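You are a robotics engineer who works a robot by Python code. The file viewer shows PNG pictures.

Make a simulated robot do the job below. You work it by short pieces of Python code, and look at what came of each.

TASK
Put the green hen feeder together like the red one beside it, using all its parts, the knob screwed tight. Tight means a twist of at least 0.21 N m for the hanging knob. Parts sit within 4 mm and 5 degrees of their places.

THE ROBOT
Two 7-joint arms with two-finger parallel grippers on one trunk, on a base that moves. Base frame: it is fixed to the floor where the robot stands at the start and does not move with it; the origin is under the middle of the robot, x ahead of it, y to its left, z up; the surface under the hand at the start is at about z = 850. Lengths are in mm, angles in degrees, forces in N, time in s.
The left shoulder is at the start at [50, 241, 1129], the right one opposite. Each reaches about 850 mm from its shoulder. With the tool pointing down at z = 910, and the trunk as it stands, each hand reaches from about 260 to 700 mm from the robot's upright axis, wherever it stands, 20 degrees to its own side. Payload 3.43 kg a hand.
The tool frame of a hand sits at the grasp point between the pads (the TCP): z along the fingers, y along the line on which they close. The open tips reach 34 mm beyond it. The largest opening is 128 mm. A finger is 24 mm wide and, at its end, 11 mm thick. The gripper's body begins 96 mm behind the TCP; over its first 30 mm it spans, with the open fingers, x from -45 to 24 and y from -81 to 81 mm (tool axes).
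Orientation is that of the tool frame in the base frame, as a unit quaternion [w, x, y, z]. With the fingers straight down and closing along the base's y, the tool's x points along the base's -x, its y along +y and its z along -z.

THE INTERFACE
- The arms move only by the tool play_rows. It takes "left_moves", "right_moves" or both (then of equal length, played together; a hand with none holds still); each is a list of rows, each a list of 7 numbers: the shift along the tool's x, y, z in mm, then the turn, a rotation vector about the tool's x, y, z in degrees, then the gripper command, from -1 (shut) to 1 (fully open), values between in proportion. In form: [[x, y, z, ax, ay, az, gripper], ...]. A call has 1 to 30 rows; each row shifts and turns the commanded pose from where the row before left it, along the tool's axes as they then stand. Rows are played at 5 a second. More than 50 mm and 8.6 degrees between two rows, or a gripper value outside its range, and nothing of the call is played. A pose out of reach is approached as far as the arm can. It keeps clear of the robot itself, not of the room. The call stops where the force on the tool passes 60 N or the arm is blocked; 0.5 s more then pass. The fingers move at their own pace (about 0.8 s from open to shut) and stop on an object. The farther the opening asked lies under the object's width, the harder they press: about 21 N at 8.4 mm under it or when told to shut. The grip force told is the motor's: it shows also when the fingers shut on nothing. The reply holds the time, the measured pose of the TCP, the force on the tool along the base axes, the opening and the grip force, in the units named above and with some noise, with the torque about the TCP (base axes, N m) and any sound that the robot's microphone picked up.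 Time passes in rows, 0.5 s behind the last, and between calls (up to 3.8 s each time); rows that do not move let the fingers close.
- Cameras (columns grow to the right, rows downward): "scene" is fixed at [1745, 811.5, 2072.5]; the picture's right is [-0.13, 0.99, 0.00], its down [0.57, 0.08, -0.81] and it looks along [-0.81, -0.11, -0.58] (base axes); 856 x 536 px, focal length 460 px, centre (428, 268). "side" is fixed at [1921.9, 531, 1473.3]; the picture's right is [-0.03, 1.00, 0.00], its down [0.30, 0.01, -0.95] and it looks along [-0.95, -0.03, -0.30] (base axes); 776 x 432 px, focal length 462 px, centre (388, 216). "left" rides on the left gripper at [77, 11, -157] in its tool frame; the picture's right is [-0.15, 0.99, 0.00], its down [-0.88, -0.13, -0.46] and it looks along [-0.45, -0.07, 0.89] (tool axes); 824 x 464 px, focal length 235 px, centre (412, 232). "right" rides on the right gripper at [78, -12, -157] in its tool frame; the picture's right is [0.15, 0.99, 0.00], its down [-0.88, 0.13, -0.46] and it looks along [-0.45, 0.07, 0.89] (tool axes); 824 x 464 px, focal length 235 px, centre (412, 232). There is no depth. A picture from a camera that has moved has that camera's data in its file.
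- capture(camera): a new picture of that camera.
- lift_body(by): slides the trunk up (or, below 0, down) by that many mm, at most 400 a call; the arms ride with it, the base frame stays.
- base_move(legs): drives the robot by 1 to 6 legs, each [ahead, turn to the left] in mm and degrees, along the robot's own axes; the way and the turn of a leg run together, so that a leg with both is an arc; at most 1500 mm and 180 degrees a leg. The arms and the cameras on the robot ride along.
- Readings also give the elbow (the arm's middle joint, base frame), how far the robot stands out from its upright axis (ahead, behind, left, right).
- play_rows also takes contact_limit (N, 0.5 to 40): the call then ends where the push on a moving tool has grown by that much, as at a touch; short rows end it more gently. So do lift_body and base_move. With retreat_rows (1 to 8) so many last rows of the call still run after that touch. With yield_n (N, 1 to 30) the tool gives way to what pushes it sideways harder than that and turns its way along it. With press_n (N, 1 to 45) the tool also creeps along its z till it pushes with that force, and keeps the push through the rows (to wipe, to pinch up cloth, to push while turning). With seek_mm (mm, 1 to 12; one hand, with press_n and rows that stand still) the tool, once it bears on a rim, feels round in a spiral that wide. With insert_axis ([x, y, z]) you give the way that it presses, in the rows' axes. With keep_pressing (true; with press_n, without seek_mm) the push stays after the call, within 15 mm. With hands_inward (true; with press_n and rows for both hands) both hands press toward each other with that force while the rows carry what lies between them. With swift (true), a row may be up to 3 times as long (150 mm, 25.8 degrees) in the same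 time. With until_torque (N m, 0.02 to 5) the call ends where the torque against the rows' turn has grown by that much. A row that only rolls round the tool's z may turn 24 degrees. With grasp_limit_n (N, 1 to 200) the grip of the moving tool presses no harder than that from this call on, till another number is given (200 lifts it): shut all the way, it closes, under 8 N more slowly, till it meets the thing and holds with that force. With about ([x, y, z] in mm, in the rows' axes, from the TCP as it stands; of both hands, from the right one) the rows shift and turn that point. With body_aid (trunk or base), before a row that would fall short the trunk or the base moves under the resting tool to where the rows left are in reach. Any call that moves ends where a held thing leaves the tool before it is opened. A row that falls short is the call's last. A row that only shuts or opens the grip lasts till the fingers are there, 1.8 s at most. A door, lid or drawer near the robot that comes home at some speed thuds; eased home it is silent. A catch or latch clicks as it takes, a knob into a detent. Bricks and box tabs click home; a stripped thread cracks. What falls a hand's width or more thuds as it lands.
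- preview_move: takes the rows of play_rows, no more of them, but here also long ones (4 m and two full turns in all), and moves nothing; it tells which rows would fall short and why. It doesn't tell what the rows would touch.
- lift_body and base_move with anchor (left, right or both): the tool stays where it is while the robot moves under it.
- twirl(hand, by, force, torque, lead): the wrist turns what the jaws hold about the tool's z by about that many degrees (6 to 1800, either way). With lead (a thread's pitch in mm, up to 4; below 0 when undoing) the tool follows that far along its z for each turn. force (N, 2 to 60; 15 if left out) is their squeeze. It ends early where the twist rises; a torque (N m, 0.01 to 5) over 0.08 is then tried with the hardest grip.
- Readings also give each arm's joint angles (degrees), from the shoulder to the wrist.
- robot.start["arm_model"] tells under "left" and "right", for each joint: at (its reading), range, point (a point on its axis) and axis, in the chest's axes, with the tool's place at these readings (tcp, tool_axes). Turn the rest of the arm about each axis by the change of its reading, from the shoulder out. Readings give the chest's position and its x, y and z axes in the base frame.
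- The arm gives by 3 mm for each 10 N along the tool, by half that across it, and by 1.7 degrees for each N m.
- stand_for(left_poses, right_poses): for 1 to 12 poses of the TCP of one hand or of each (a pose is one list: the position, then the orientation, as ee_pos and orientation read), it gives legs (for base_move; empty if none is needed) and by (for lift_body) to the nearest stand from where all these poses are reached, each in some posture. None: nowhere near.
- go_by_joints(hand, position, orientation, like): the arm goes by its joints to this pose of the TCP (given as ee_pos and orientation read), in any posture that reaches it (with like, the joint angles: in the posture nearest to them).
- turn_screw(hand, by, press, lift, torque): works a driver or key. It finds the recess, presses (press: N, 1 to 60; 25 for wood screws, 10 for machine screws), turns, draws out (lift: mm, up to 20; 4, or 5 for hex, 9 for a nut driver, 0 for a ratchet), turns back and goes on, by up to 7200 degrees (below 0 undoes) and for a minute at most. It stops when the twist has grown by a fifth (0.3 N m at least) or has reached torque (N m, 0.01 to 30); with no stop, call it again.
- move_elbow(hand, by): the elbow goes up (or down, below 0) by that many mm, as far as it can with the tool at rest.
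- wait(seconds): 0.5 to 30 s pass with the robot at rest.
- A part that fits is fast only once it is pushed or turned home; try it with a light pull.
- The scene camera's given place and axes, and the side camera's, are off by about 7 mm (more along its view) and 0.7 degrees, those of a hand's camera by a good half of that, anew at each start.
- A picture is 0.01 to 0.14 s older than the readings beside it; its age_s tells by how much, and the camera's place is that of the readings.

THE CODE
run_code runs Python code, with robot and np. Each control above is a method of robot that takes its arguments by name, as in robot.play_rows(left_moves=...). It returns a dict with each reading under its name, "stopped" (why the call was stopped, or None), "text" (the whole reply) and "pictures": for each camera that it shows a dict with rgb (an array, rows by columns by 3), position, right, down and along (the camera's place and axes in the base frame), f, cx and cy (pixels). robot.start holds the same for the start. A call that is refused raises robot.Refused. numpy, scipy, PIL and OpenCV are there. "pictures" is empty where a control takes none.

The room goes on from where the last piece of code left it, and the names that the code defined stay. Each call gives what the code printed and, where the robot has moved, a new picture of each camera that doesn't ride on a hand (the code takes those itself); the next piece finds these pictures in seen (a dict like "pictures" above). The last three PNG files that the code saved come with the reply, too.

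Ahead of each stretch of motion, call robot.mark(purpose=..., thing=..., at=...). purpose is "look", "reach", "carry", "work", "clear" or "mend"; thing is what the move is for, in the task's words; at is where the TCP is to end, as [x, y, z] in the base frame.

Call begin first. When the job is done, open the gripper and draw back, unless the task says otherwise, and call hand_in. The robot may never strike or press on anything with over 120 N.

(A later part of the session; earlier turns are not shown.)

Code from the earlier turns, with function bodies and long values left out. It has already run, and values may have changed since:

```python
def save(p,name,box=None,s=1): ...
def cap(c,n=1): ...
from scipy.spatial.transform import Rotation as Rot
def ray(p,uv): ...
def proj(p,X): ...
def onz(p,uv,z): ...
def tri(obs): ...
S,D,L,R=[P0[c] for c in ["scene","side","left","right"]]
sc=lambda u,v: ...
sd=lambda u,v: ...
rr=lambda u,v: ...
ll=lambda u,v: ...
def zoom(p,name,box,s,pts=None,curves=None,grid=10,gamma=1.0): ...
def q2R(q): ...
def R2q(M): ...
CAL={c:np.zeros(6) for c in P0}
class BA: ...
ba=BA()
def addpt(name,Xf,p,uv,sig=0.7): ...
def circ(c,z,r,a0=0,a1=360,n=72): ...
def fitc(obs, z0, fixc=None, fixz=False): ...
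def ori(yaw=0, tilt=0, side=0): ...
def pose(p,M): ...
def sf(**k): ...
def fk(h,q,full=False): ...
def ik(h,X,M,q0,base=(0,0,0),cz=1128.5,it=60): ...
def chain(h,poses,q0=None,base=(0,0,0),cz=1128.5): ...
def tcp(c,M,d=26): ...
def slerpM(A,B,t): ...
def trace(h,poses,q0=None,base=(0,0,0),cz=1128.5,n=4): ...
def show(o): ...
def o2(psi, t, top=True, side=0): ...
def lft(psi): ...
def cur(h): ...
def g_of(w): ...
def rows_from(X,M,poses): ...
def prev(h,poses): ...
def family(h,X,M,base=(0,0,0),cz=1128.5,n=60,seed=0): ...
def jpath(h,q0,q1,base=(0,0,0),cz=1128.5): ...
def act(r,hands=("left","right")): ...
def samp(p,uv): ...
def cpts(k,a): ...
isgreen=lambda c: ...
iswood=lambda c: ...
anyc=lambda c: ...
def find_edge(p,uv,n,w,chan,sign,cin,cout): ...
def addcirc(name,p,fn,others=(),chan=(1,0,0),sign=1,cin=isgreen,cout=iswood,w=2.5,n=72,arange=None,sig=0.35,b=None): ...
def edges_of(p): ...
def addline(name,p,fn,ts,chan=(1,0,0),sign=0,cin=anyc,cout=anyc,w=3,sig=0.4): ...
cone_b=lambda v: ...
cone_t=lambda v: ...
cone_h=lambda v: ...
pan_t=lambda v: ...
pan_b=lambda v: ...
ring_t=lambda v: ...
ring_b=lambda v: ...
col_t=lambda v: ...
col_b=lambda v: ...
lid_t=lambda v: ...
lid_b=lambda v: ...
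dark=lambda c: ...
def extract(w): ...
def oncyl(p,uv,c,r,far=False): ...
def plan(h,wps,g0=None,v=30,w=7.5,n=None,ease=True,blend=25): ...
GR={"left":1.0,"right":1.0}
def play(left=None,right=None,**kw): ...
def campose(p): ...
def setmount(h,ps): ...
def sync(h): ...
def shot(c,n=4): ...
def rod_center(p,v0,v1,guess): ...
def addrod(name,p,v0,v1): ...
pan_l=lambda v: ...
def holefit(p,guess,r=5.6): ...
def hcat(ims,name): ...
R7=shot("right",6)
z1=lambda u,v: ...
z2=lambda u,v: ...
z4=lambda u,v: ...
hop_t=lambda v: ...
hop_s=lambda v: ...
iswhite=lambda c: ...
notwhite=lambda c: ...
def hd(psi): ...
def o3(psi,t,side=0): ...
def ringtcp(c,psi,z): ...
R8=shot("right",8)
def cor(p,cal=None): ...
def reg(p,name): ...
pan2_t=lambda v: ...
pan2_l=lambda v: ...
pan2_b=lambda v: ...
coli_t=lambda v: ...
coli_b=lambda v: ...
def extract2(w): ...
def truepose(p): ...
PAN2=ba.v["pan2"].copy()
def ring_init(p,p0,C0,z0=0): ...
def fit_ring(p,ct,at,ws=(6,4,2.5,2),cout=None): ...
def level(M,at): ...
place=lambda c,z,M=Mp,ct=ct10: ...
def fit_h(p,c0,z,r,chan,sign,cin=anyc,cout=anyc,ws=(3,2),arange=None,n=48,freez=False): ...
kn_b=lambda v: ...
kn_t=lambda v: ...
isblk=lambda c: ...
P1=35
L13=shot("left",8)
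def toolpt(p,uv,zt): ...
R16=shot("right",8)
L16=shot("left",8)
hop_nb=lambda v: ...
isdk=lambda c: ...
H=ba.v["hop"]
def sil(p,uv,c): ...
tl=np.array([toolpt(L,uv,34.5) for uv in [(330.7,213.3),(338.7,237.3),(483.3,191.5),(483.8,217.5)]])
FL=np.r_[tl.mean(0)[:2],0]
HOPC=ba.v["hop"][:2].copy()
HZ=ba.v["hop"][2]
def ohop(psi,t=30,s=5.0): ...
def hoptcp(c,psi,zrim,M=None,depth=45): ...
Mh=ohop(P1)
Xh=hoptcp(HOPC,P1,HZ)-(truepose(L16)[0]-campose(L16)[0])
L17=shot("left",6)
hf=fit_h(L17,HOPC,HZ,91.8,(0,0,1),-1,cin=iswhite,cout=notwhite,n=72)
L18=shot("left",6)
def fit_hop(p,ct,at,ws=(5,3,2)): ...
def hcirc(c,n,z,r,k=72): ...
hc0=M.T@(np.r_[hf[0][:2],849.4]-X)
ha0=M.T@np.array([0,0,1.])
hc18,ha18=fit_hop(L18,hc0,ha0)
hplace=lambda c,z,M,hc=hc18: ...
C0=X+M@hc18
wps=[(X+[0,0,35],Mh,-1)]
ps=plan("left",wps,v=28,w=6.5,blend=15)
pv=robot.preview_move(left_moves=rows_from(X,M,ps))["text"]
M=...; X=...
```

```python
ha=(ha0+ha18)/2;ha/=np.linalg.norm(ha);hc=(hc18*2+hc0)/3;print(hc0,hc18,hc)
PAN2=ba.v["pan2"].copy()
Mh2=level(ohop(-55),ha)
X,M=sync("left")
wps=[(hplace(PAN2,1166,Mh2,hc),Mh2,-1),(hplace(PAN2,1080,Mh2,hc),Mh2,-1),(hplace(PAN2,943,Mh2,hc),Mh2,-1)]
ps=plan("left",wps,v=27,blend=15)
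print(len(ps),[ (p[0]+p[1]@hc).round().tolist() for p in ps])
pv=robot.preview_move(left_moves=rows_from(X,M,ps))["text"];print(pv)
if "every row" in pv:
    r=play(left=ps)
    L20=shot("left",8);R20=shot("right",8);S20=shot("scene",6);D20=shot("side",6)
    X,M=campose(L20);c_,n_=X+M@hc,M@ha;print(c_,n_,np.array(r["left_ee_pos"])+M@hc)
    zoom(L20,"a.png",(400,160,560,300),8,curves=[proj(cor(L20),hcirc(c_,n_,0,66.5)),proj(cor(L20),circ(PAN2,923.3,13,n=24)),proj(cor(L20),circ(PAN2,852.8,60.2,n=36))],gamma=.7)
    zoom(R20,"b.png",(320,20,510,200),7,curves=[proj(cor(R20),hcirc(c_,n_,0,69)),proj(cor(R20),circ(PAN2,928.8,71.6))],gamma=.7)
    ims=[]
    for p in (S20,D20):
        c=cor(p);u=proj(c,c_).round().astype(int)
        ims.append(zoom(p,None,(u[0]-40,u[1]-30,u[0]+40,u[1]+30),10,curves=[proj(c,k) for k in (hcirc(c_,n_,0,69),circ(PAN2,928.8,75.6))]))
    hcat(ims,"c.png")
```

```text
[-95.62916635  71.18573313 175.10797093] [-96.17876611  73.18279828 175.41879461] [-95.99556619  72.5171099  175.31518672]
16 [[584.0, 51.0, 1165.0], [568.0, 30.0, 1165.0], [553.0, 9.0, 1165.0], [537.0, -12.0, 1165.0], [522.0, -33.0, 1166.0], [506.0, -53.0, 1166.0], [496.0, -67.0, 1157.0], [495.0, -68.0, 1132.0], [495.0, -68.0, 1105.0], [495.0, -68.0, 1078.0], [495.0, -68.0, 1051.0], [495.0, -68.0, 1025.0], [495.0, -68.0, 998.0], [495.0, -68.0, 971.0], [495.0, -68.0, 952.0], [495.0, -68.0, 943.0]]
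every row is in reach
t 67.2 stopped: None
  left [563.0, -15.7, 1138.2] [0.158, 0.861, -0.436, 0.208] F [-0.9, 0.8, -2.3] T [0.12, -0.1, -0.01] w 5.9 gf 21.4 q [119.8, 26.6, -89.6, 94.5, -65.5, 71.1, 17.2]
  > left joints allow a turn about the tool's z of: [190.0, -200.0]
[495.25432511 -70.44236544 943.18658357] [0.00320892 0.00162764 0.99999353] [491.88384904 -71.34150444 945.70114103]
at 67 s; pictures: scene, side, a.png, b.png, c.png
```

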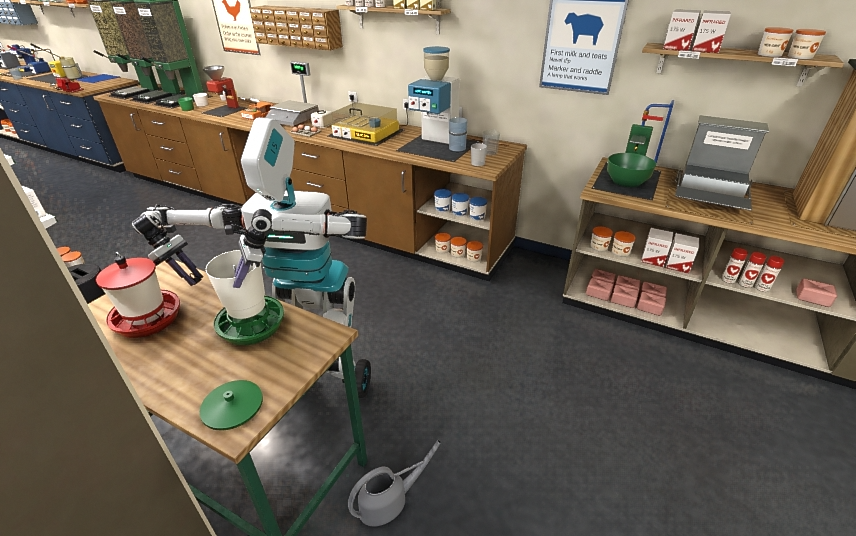

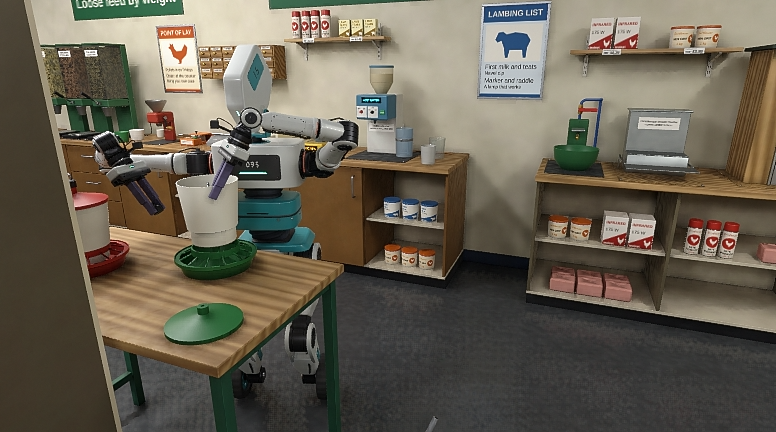

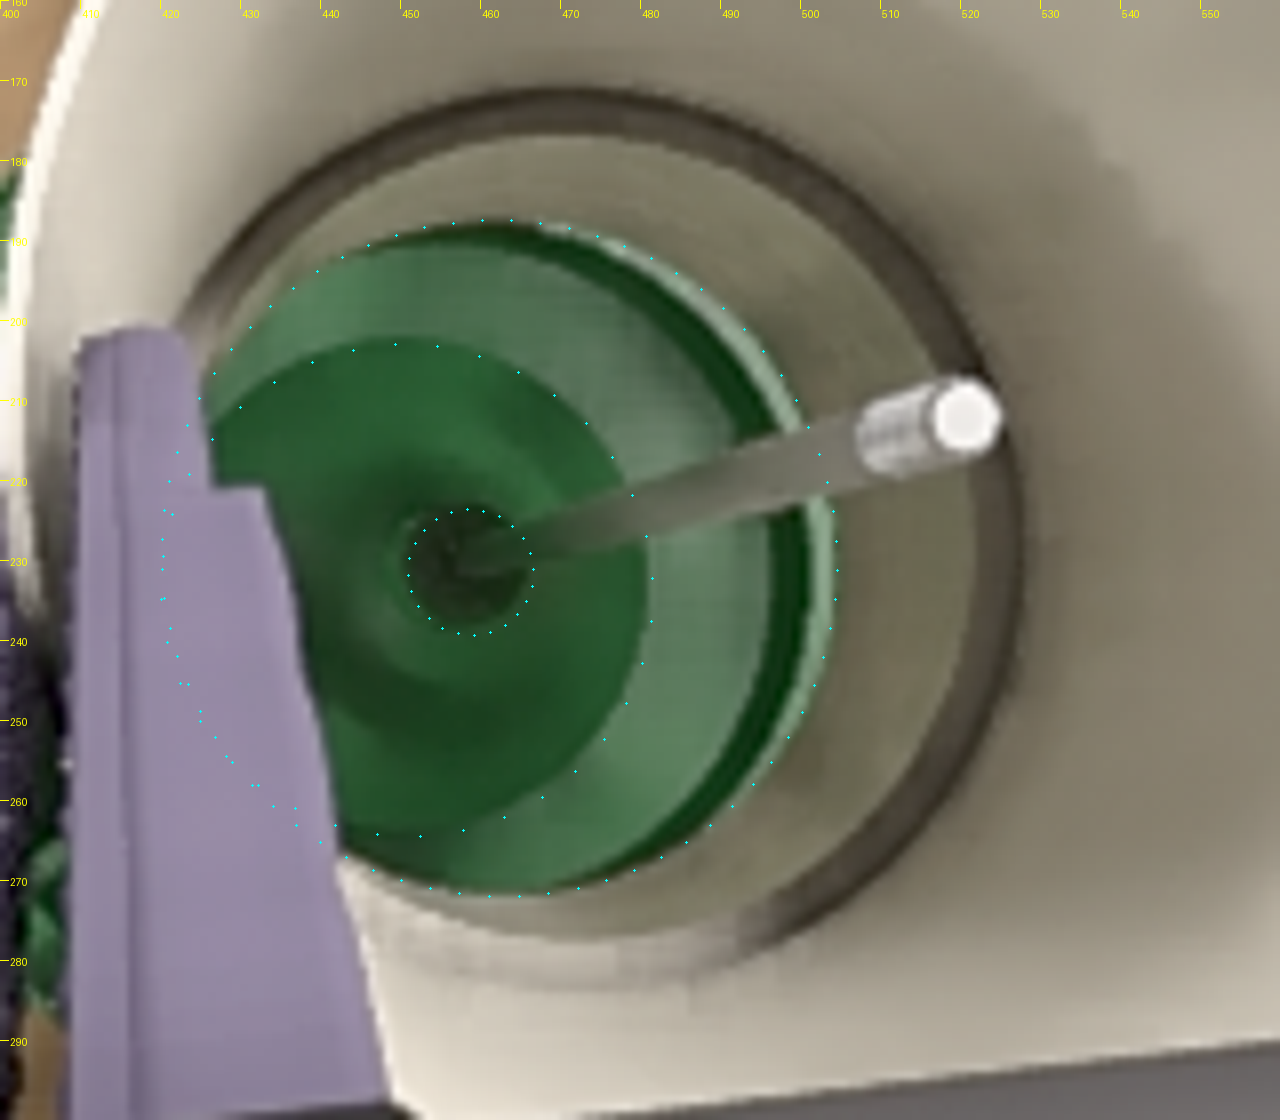

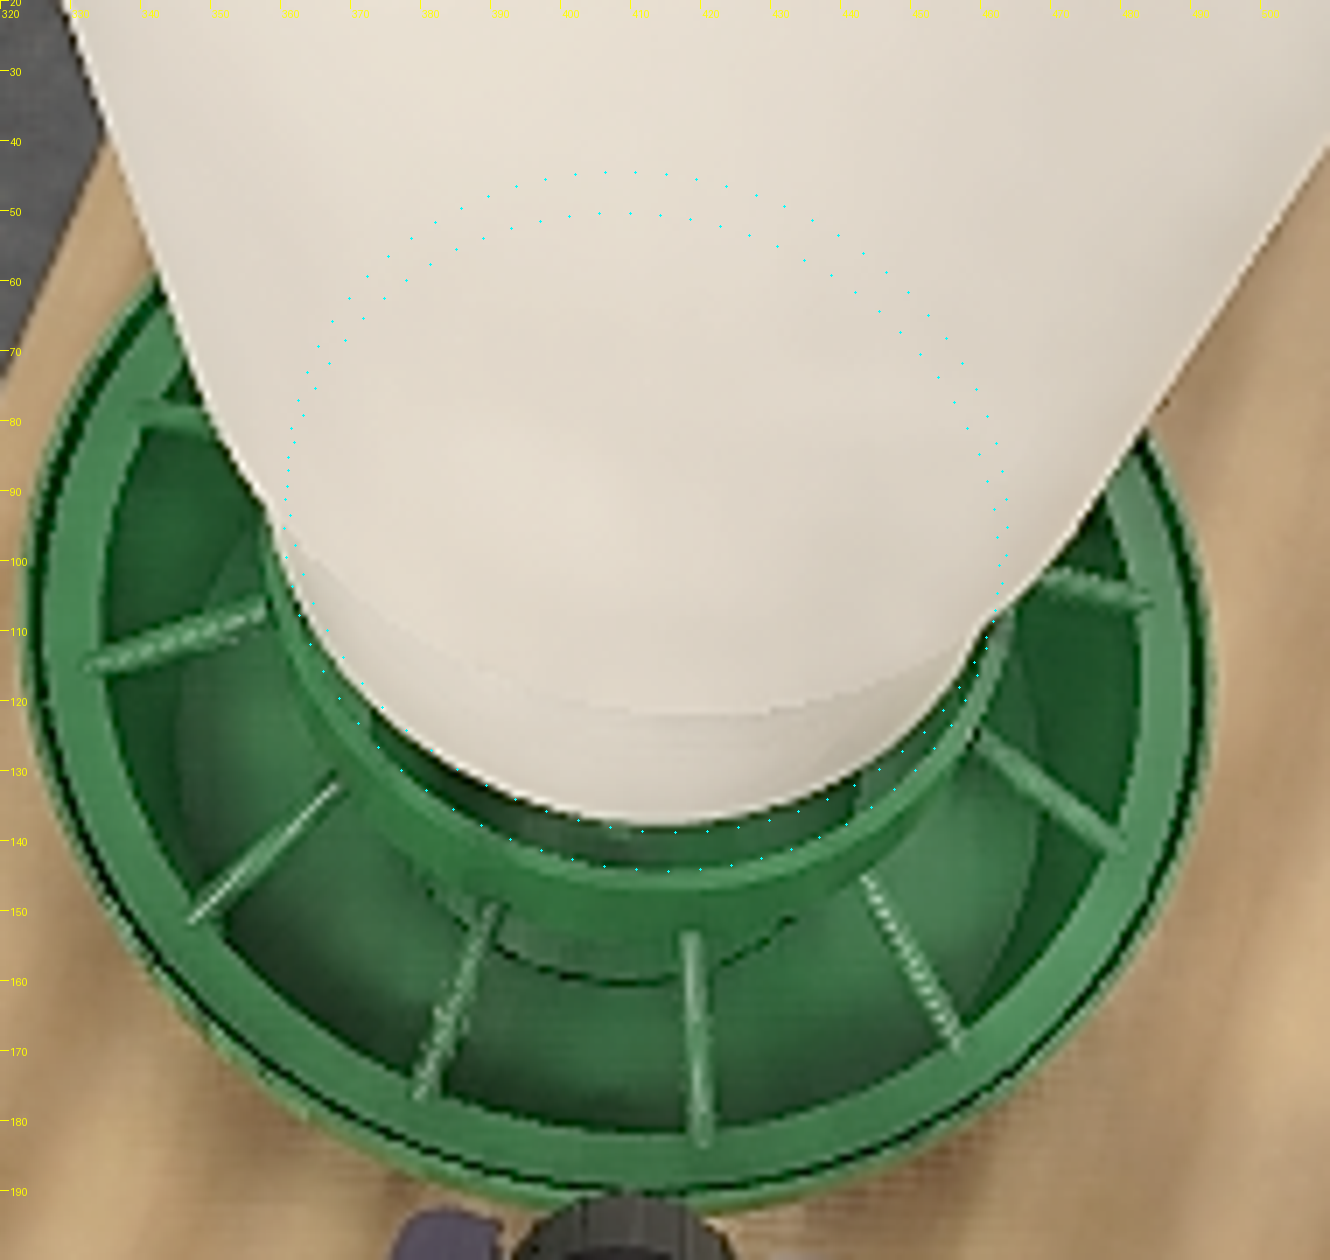

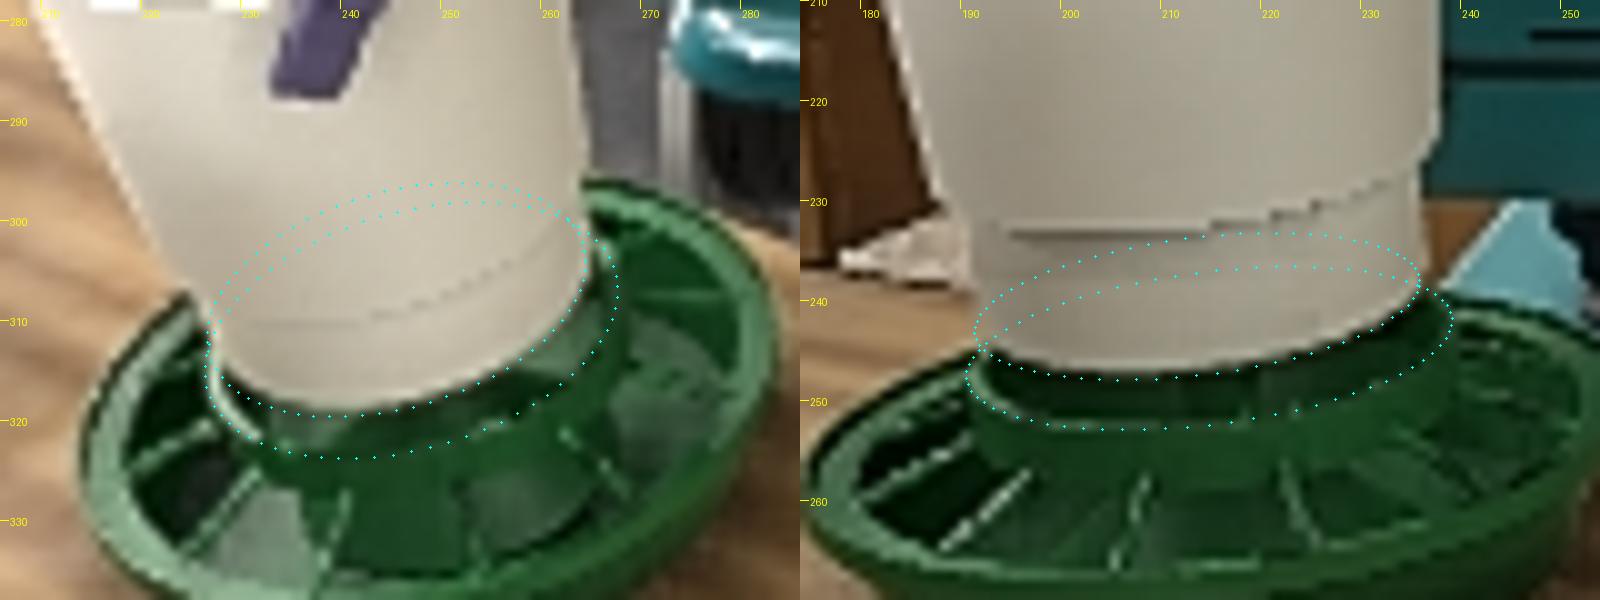

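```python
ngreen=lambda c:~isgreen(c)
zb=944.
a=fit_h(L20,c_,zb,66.5,(1,-1,0),1,cin=lambda c:c[...,1]>1.08*c[...,0],cout=lambda c:(c[...,1]<1.05*c[...,0])&(c[...,2]<c[...,1]),n=72);print("L neck",a)
print("L cone base",fit_h(L20,PAN2,852.8,60.2,(1,1,1),1,cin=isgreen,cout=isgreen,n=72),"L hub",fit_h(L20,PAN2,923.3,13,(0,1,0),1,ws=(2,1.5)))
print("L collar in",fit_h(L20,PAN2,906.8,71.6,(0,1,0),-1,cin=isgreen,cout=isgreen,n=72,ws=(2,1.5)))
for z in (943,945,947): print("R neck",z,fit_h(R20,c_,z,69,(1,0,1),-1,cin=iswhite,cout=lambda c:c[...,0]<120,n=72))
print("R collar",fit_h(R20,PAN2,928.8,71.6,(1,1,1),1,cin=isgreen,cout=isgreen,n=72,ws=(2,1.5)),fit_h(R20,PAN2,928.8,75.6,(1,1,1),-1,cin=isgreen,cout=isgreen,n=72,ws=(2,1.5)))
print("R16 collar",fit_h(R16,PAN2,928.8,71.6,(1,1,1),1,cin=isgreen,cout=isgreen,n=72,ws=(2,1.5)),R16["position"],R20["position"])
print("rod tip in L",onz(cor(L20),(400+968/8,160+418/8),1139))
```

```text
L neck (array([494.89, -71.  , 944.  ,  65.99]), 51)
L cone base (array([497.32, -68.65, 852.8 ,  60.26]), 42) L hub (array([497.17, -68.72, 923.3 ,  12.79]), 41)
L collar in (array([498.55, -67.34, 906.8 ,  71.55]), 26)
R neck 943 (array([493.1 , -67.15, 943.  ,  70.6 ]), 30)
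R neck 945 (array([492.85, -68.7 , 945.  ,  70.17]), 31)
R neck 947 (array([492.65, -70.17, 947.  ,  69.79]), 31)
R collar (array([495.32, -67.79, 928.8 ,  71.73]), 26) (array([495.56, -67.52, 928.8 ,  75.91]), 32)
R16 collar (array([495.27, -67.29, 928.8 ,  71.89]), 71) [ 451.4 -295.7 1234.5] [ 451.7 -295.7 1234.5]
rod tip in L [ 497.66163231  -68.84227527 1139.        ]
at 67 s; pictures: none, as the robot has not moved
```

```python
X,M=sync("left");d=np.array([2.5,2.1,0])
ps=[(X+d+[0,0,-z],M,-1) for z in (5,10,15,20,30,40,50,57,61,65,69)]
r=play(left=ps,contact_limit=3.5)
L21=shot("left",8);R21=shot("right",8)
X,M=campose(L21);c_,n_=X+M@hc,M@ha;print(c_,n_,np.array(r["left_ee_pos"])+M@hc)
zoom(L21,"a.png",(380,70,680,310),5,gamma=.8)
zoom(R21,"b.png",(320,20,510,200),7,gamma=.7)
```

```text
t 70.8 stopped: stopped in row 11 (left hand): the force on the tool changed by as much as was asked; the commanded pose now lies on the row's line, as far along as the tool got
  left [565.9, -11.3, 1071.7] [0.159, 0.861, -0.436, 0.208] F [0.0, 0.4, -0.6] T [0.01, -0.12, 0.03] w 5.9 gf 20.5 q [115.1, 29.1, -94.4, 101.2, -71.4, 63.5, 19.2]
  > left joints allow a turn about the tool's z of: [190.0, -200.0]
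  > stopped in row 11 (left hand): the force on the tool changed by as much as was asked; the commanded pose now lies on the row's line, as far along as the tool got
[497.51652239 -65.05209141 877.14918294] [0.00468724 0.00108582 0.99998843] [494.42296153 -66.73978137 879.27661716]
at 71 s; pictures: scene, side, a.png, b.png
```

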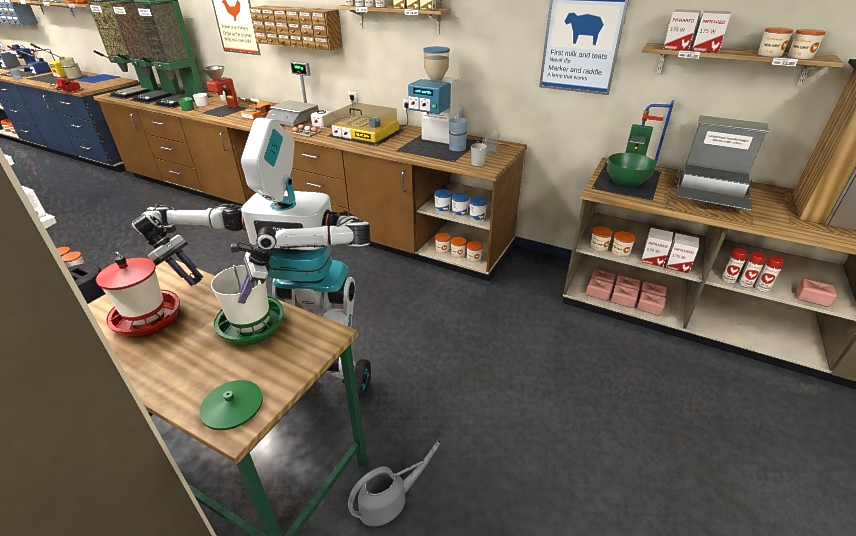

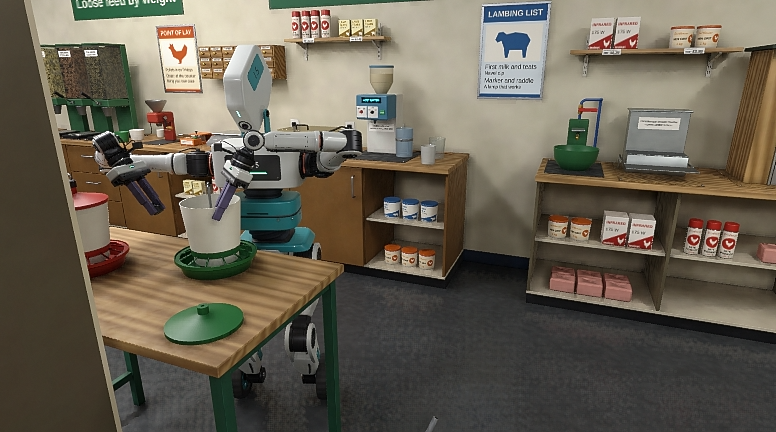

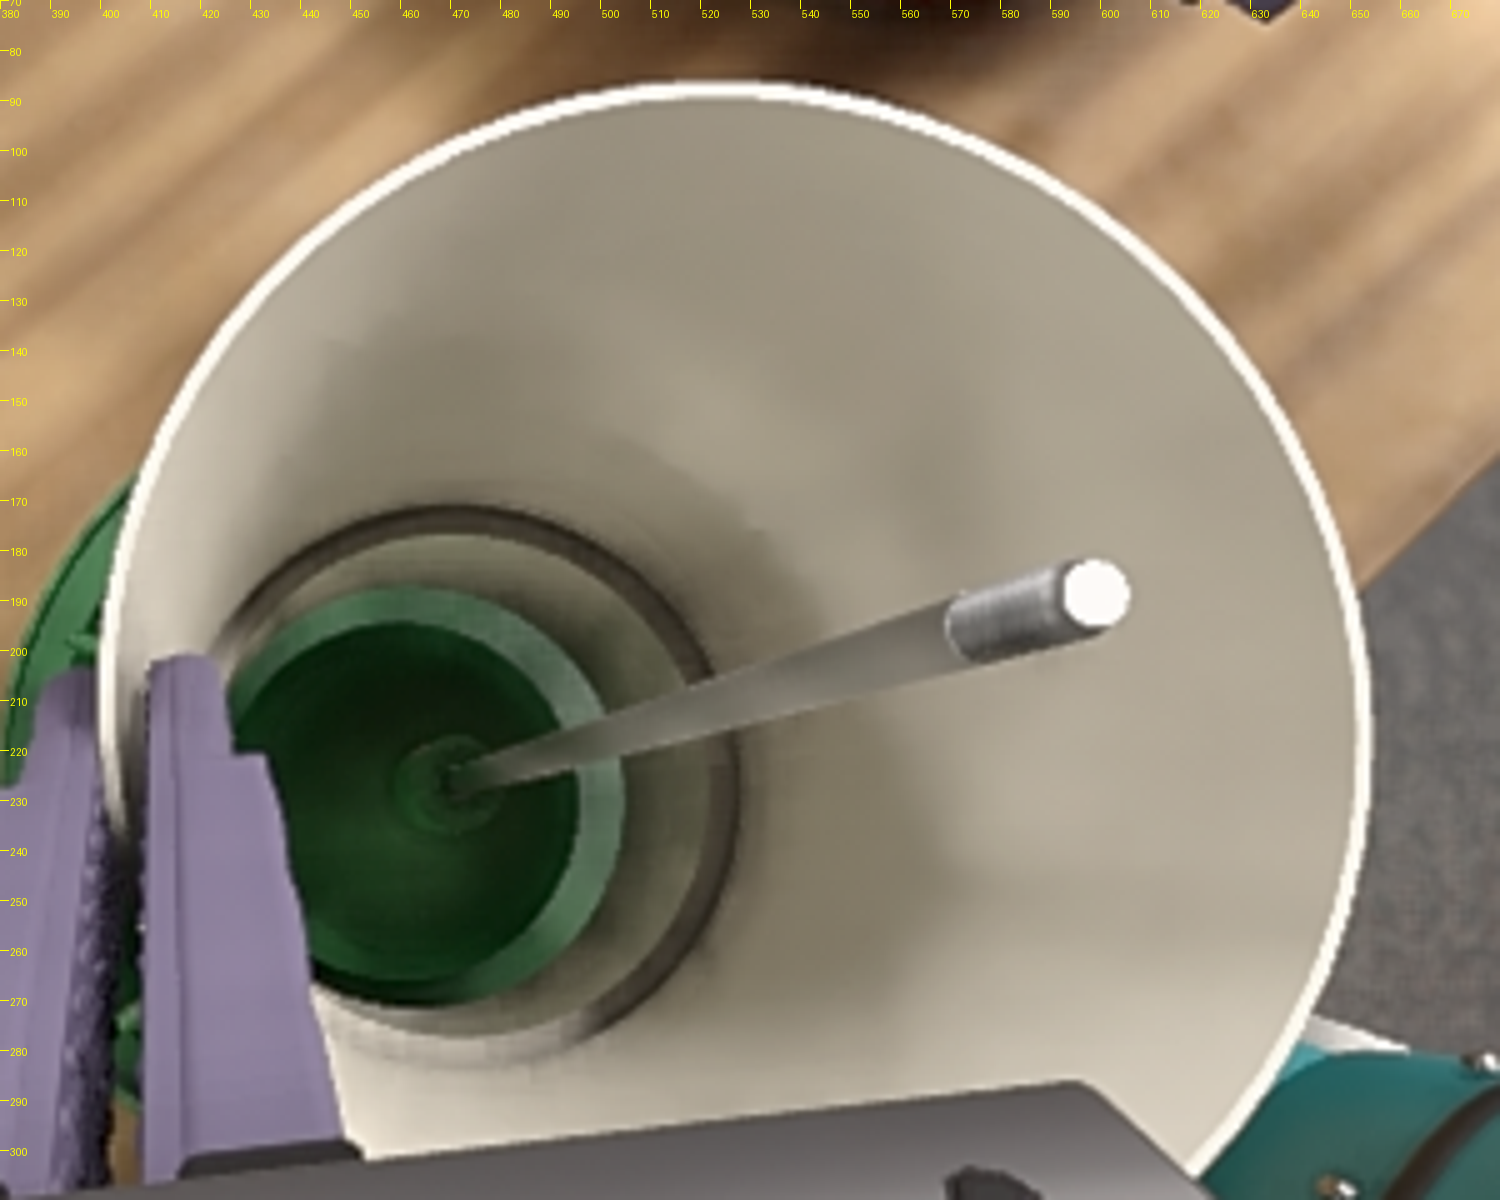

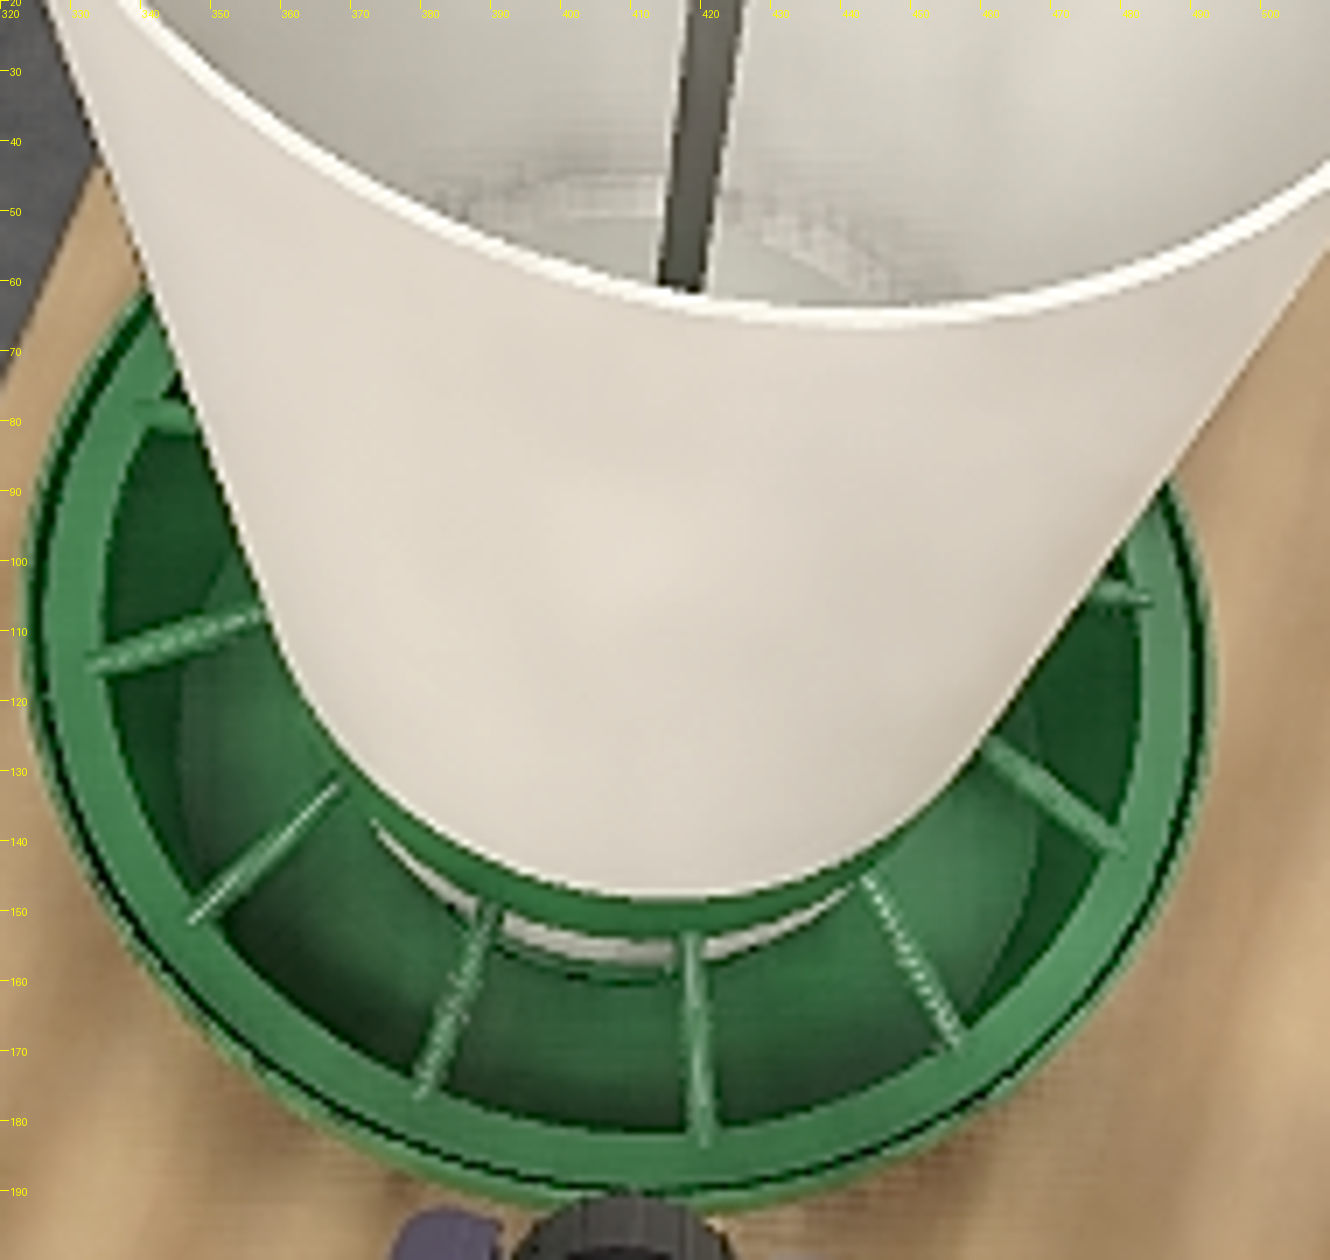

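```python
a=fit_h(L21,c_,1079,91.7,(0,0,1),-1,cin=iswhite,cout=lambda c:notwhite(c)&(c[...,2]<1.05*c[...,1]),n=72,freez=True);print("rim",a)
b_=fit_h(L21,PAN2,851,60.2,(1,1,1),1,cin=isgreen,cout=isgreen,n=72);print("cone base",b_)
print("neck",fit_h(L21,c_,a[0][2]-201.7,66.2,(1,-1,0),1,cin=lambda c:c[...,1]>1.08*c[...,0],cout=lambda c:(c[...,1]<1.15*c[...,0])&(c[...,2]<c[...,1]),n=72))
for z in (1135,1137,1139): print("tip",z,onz(cor(L21),(598.9,188.8),z).round(1))
print("tip by two views",tri([(cor(L21),np.array([598.9,188.8])),(cor(L20),np.array([521.0,212.2]))]))
print("R rim",fit_h(R21,c_,1081,91.7,(1,1,1),-1,cin=iswhite,cout=anyc,n=72,ws=(3,1.5)))
S21=shot("scene",6);D21=shot("side",6)
ims=[]
for p in (S21,D21):
    c=cor(p);u=proj(c,[*PAN2,1000]).round().astype(int)
    ims.append(zoom(p,None,(u[0]-50,u[1]-55,u[0]+50,u[1]+55),8,curves=[proj(c,k) for k in (circ(PAN2,1081,91.7),circ(PAN2,928.8,77.5),circ(PAN2,900.9,130))]))
hcat(ims,"c.png")
```

```text
rim (array([ 498.29,  -65.01, 1078.89,   91.7 ]), 44)
cone base (array([495.75, -66.48, 851.  ,  60.42]), 42)
neck (array([497.28, -65.55, 877.19,  66.5 ]), 34)
tip 1135 [ 495.1  -69.2 1135. ]
tip 1137 [ 496.4  -68.  1137. ]
tip 1139 [ 497.7  -66.7 1139. ]
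tip by two views (array([ 495.6,  -69.7, 1135. ]), [[-0.5, -1.6], [0.3, 1.0]])
R rim (array([ 496.94,  -65.96, 1081.  ,   91.99]), 16)
at 71 s; pictures: c.png
```

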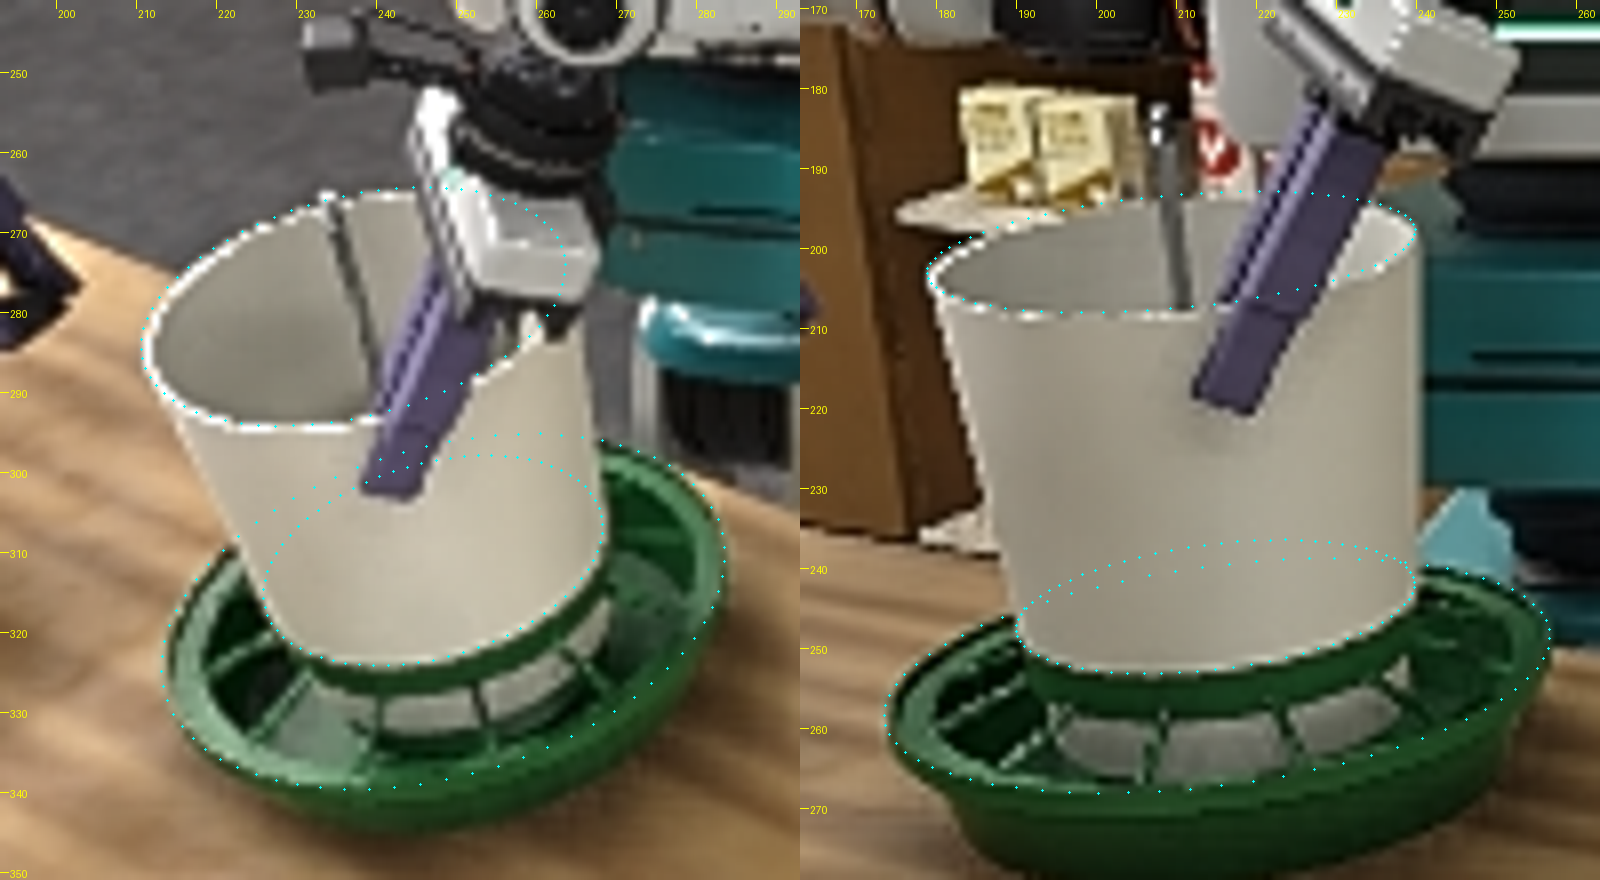

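```python
X,M=sync("left");X1=X+[-1.3,-1.0,0]
robot.mark(purpose="clear",thing="white hopper",at=[float(a) for a in X1-M[:,2]*68])
ps=[(X1,M,-1),(X1,M,-1),(X1,M,g_of(18)),(X1,M,g_of(24)),(X1-M[:,2]*6,M,g_of(24)),(X1-M[:,2]*24,M,g_of(24)),(X1-M[:,2]*48,M,g_of(24)),(X1-M[:,2]*68+[0,0,4],M,g_of(24))]
r=play(left=ps)
L22=shot("left",8);R22=shot("right",6)
a=fit_h(L22,PAN2,1080,91.7,(0,0,1),-1,cin=iswhite,cout=lambda c:notwhite(c)&(c[...,2]<1.05*c[...,1]),n=72,freez=True);print("rim",a)
print("cone base",fit_h(L22,PAN2,a[0][2]-228,60.2,(1,1,1),1,cin=isgreen,cout=isgreen,n=72))
print("R rim",fit_h(R22,c_,1081,91.7,(1,1,1),-1,cin=iswhite,cout=anyc,n=72,ws=(3,1.5)))
zoom(L22,"a.png",(340,70,640,310),5,gamma=.8,pts=[proj(cor(L22),[*a[0][:2],a[0][2]+58])])
LIDC=ba.v["lid"].copy()
Ml=o3(-15,45);Xl=tcp([LIDC[0],LIDC[1],899.6],Ml,25.5)-Ml@FL;Xlp=Xl-Ml[:,2]*42+[0,0,16]
robot.mark(purpose="reach",thing="green lid",at=[float(a) for a in Xl])
X,M=sync("left")
ps=plan("left",[(np.array([640,55,1125.]),o3(-40,36),g_of(40)),(Xlp,Ml,g_of(54))],v=30,blend=40)
pv=robot.preview_move(left_moves=rows_from(X,M,ps))["text"];print(pv)
if "every row" in pv:
    r=play(left=ps)
    L23=shot("left",8);print(L23["X"],Xlp)
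    h=fit_h(L23,LIDC,903,14,(1,1,1),0,n=32);print(h, fit_h(L23,LIDC,903,4.6,(1,1,1),1,n=24,ws=(3,2)))
    zoom(L23,"b.png",(310,120,510,300),7,gamma=.8,curves=[proj(cor(L23),circ(LIDC,903,14,n=24)),proj(cor(L23),circ(LIDC,860,96.4))])
```

```text
t 73.5 stopped: None
  left [548.5, 19.4, 1136.4] [0.157, 0.862, -0.436, 0.208] F [0.3, -0.7, 0.6] T [0.01, -0.01, -0.01] w 23.9 gf 0.2 q [120.3, 33.5, -89.2, 100.7, -64.8, 71.9, 16.9]
  > left joints allow a turn about the tool's z of: [190.0, -200.0]
rim (array([ 495.35,  -66.36, 1078.71,   91.67]), 64)
cone base (array([495.4 , -67.09, 850.71,  60.28]), 37)
R rim (array([ 496.03,  -66.35, 1081.  ,   91.56]), 14)
every row is in reach
t 76.6 stopped: None
  left [817.7, 45.9, 962.4] [0.05, 0.917, -0.121, 0.377] F [-0.5, -0.2, 1.3] T [-0.02, -0.02, 0.02] w 54.3 gf 0.2 q [100.6, 14.8, -109.4, 67.6, -108.1, 45.0, 51.6]
  > left joints allow a turn about the tool's z of: [220.0, -130.0]
[818.85086087  49.16304713 959.63562212] [819.9970299   49.70238407 963.05818248]
(array([867.36,  38.53, 903.  ,  14.08]), 29) (array([867.55,  38.65, 903.  ,   4.48]), 24)
at 77 s; pictures: scene, side, a.png, b.png
```

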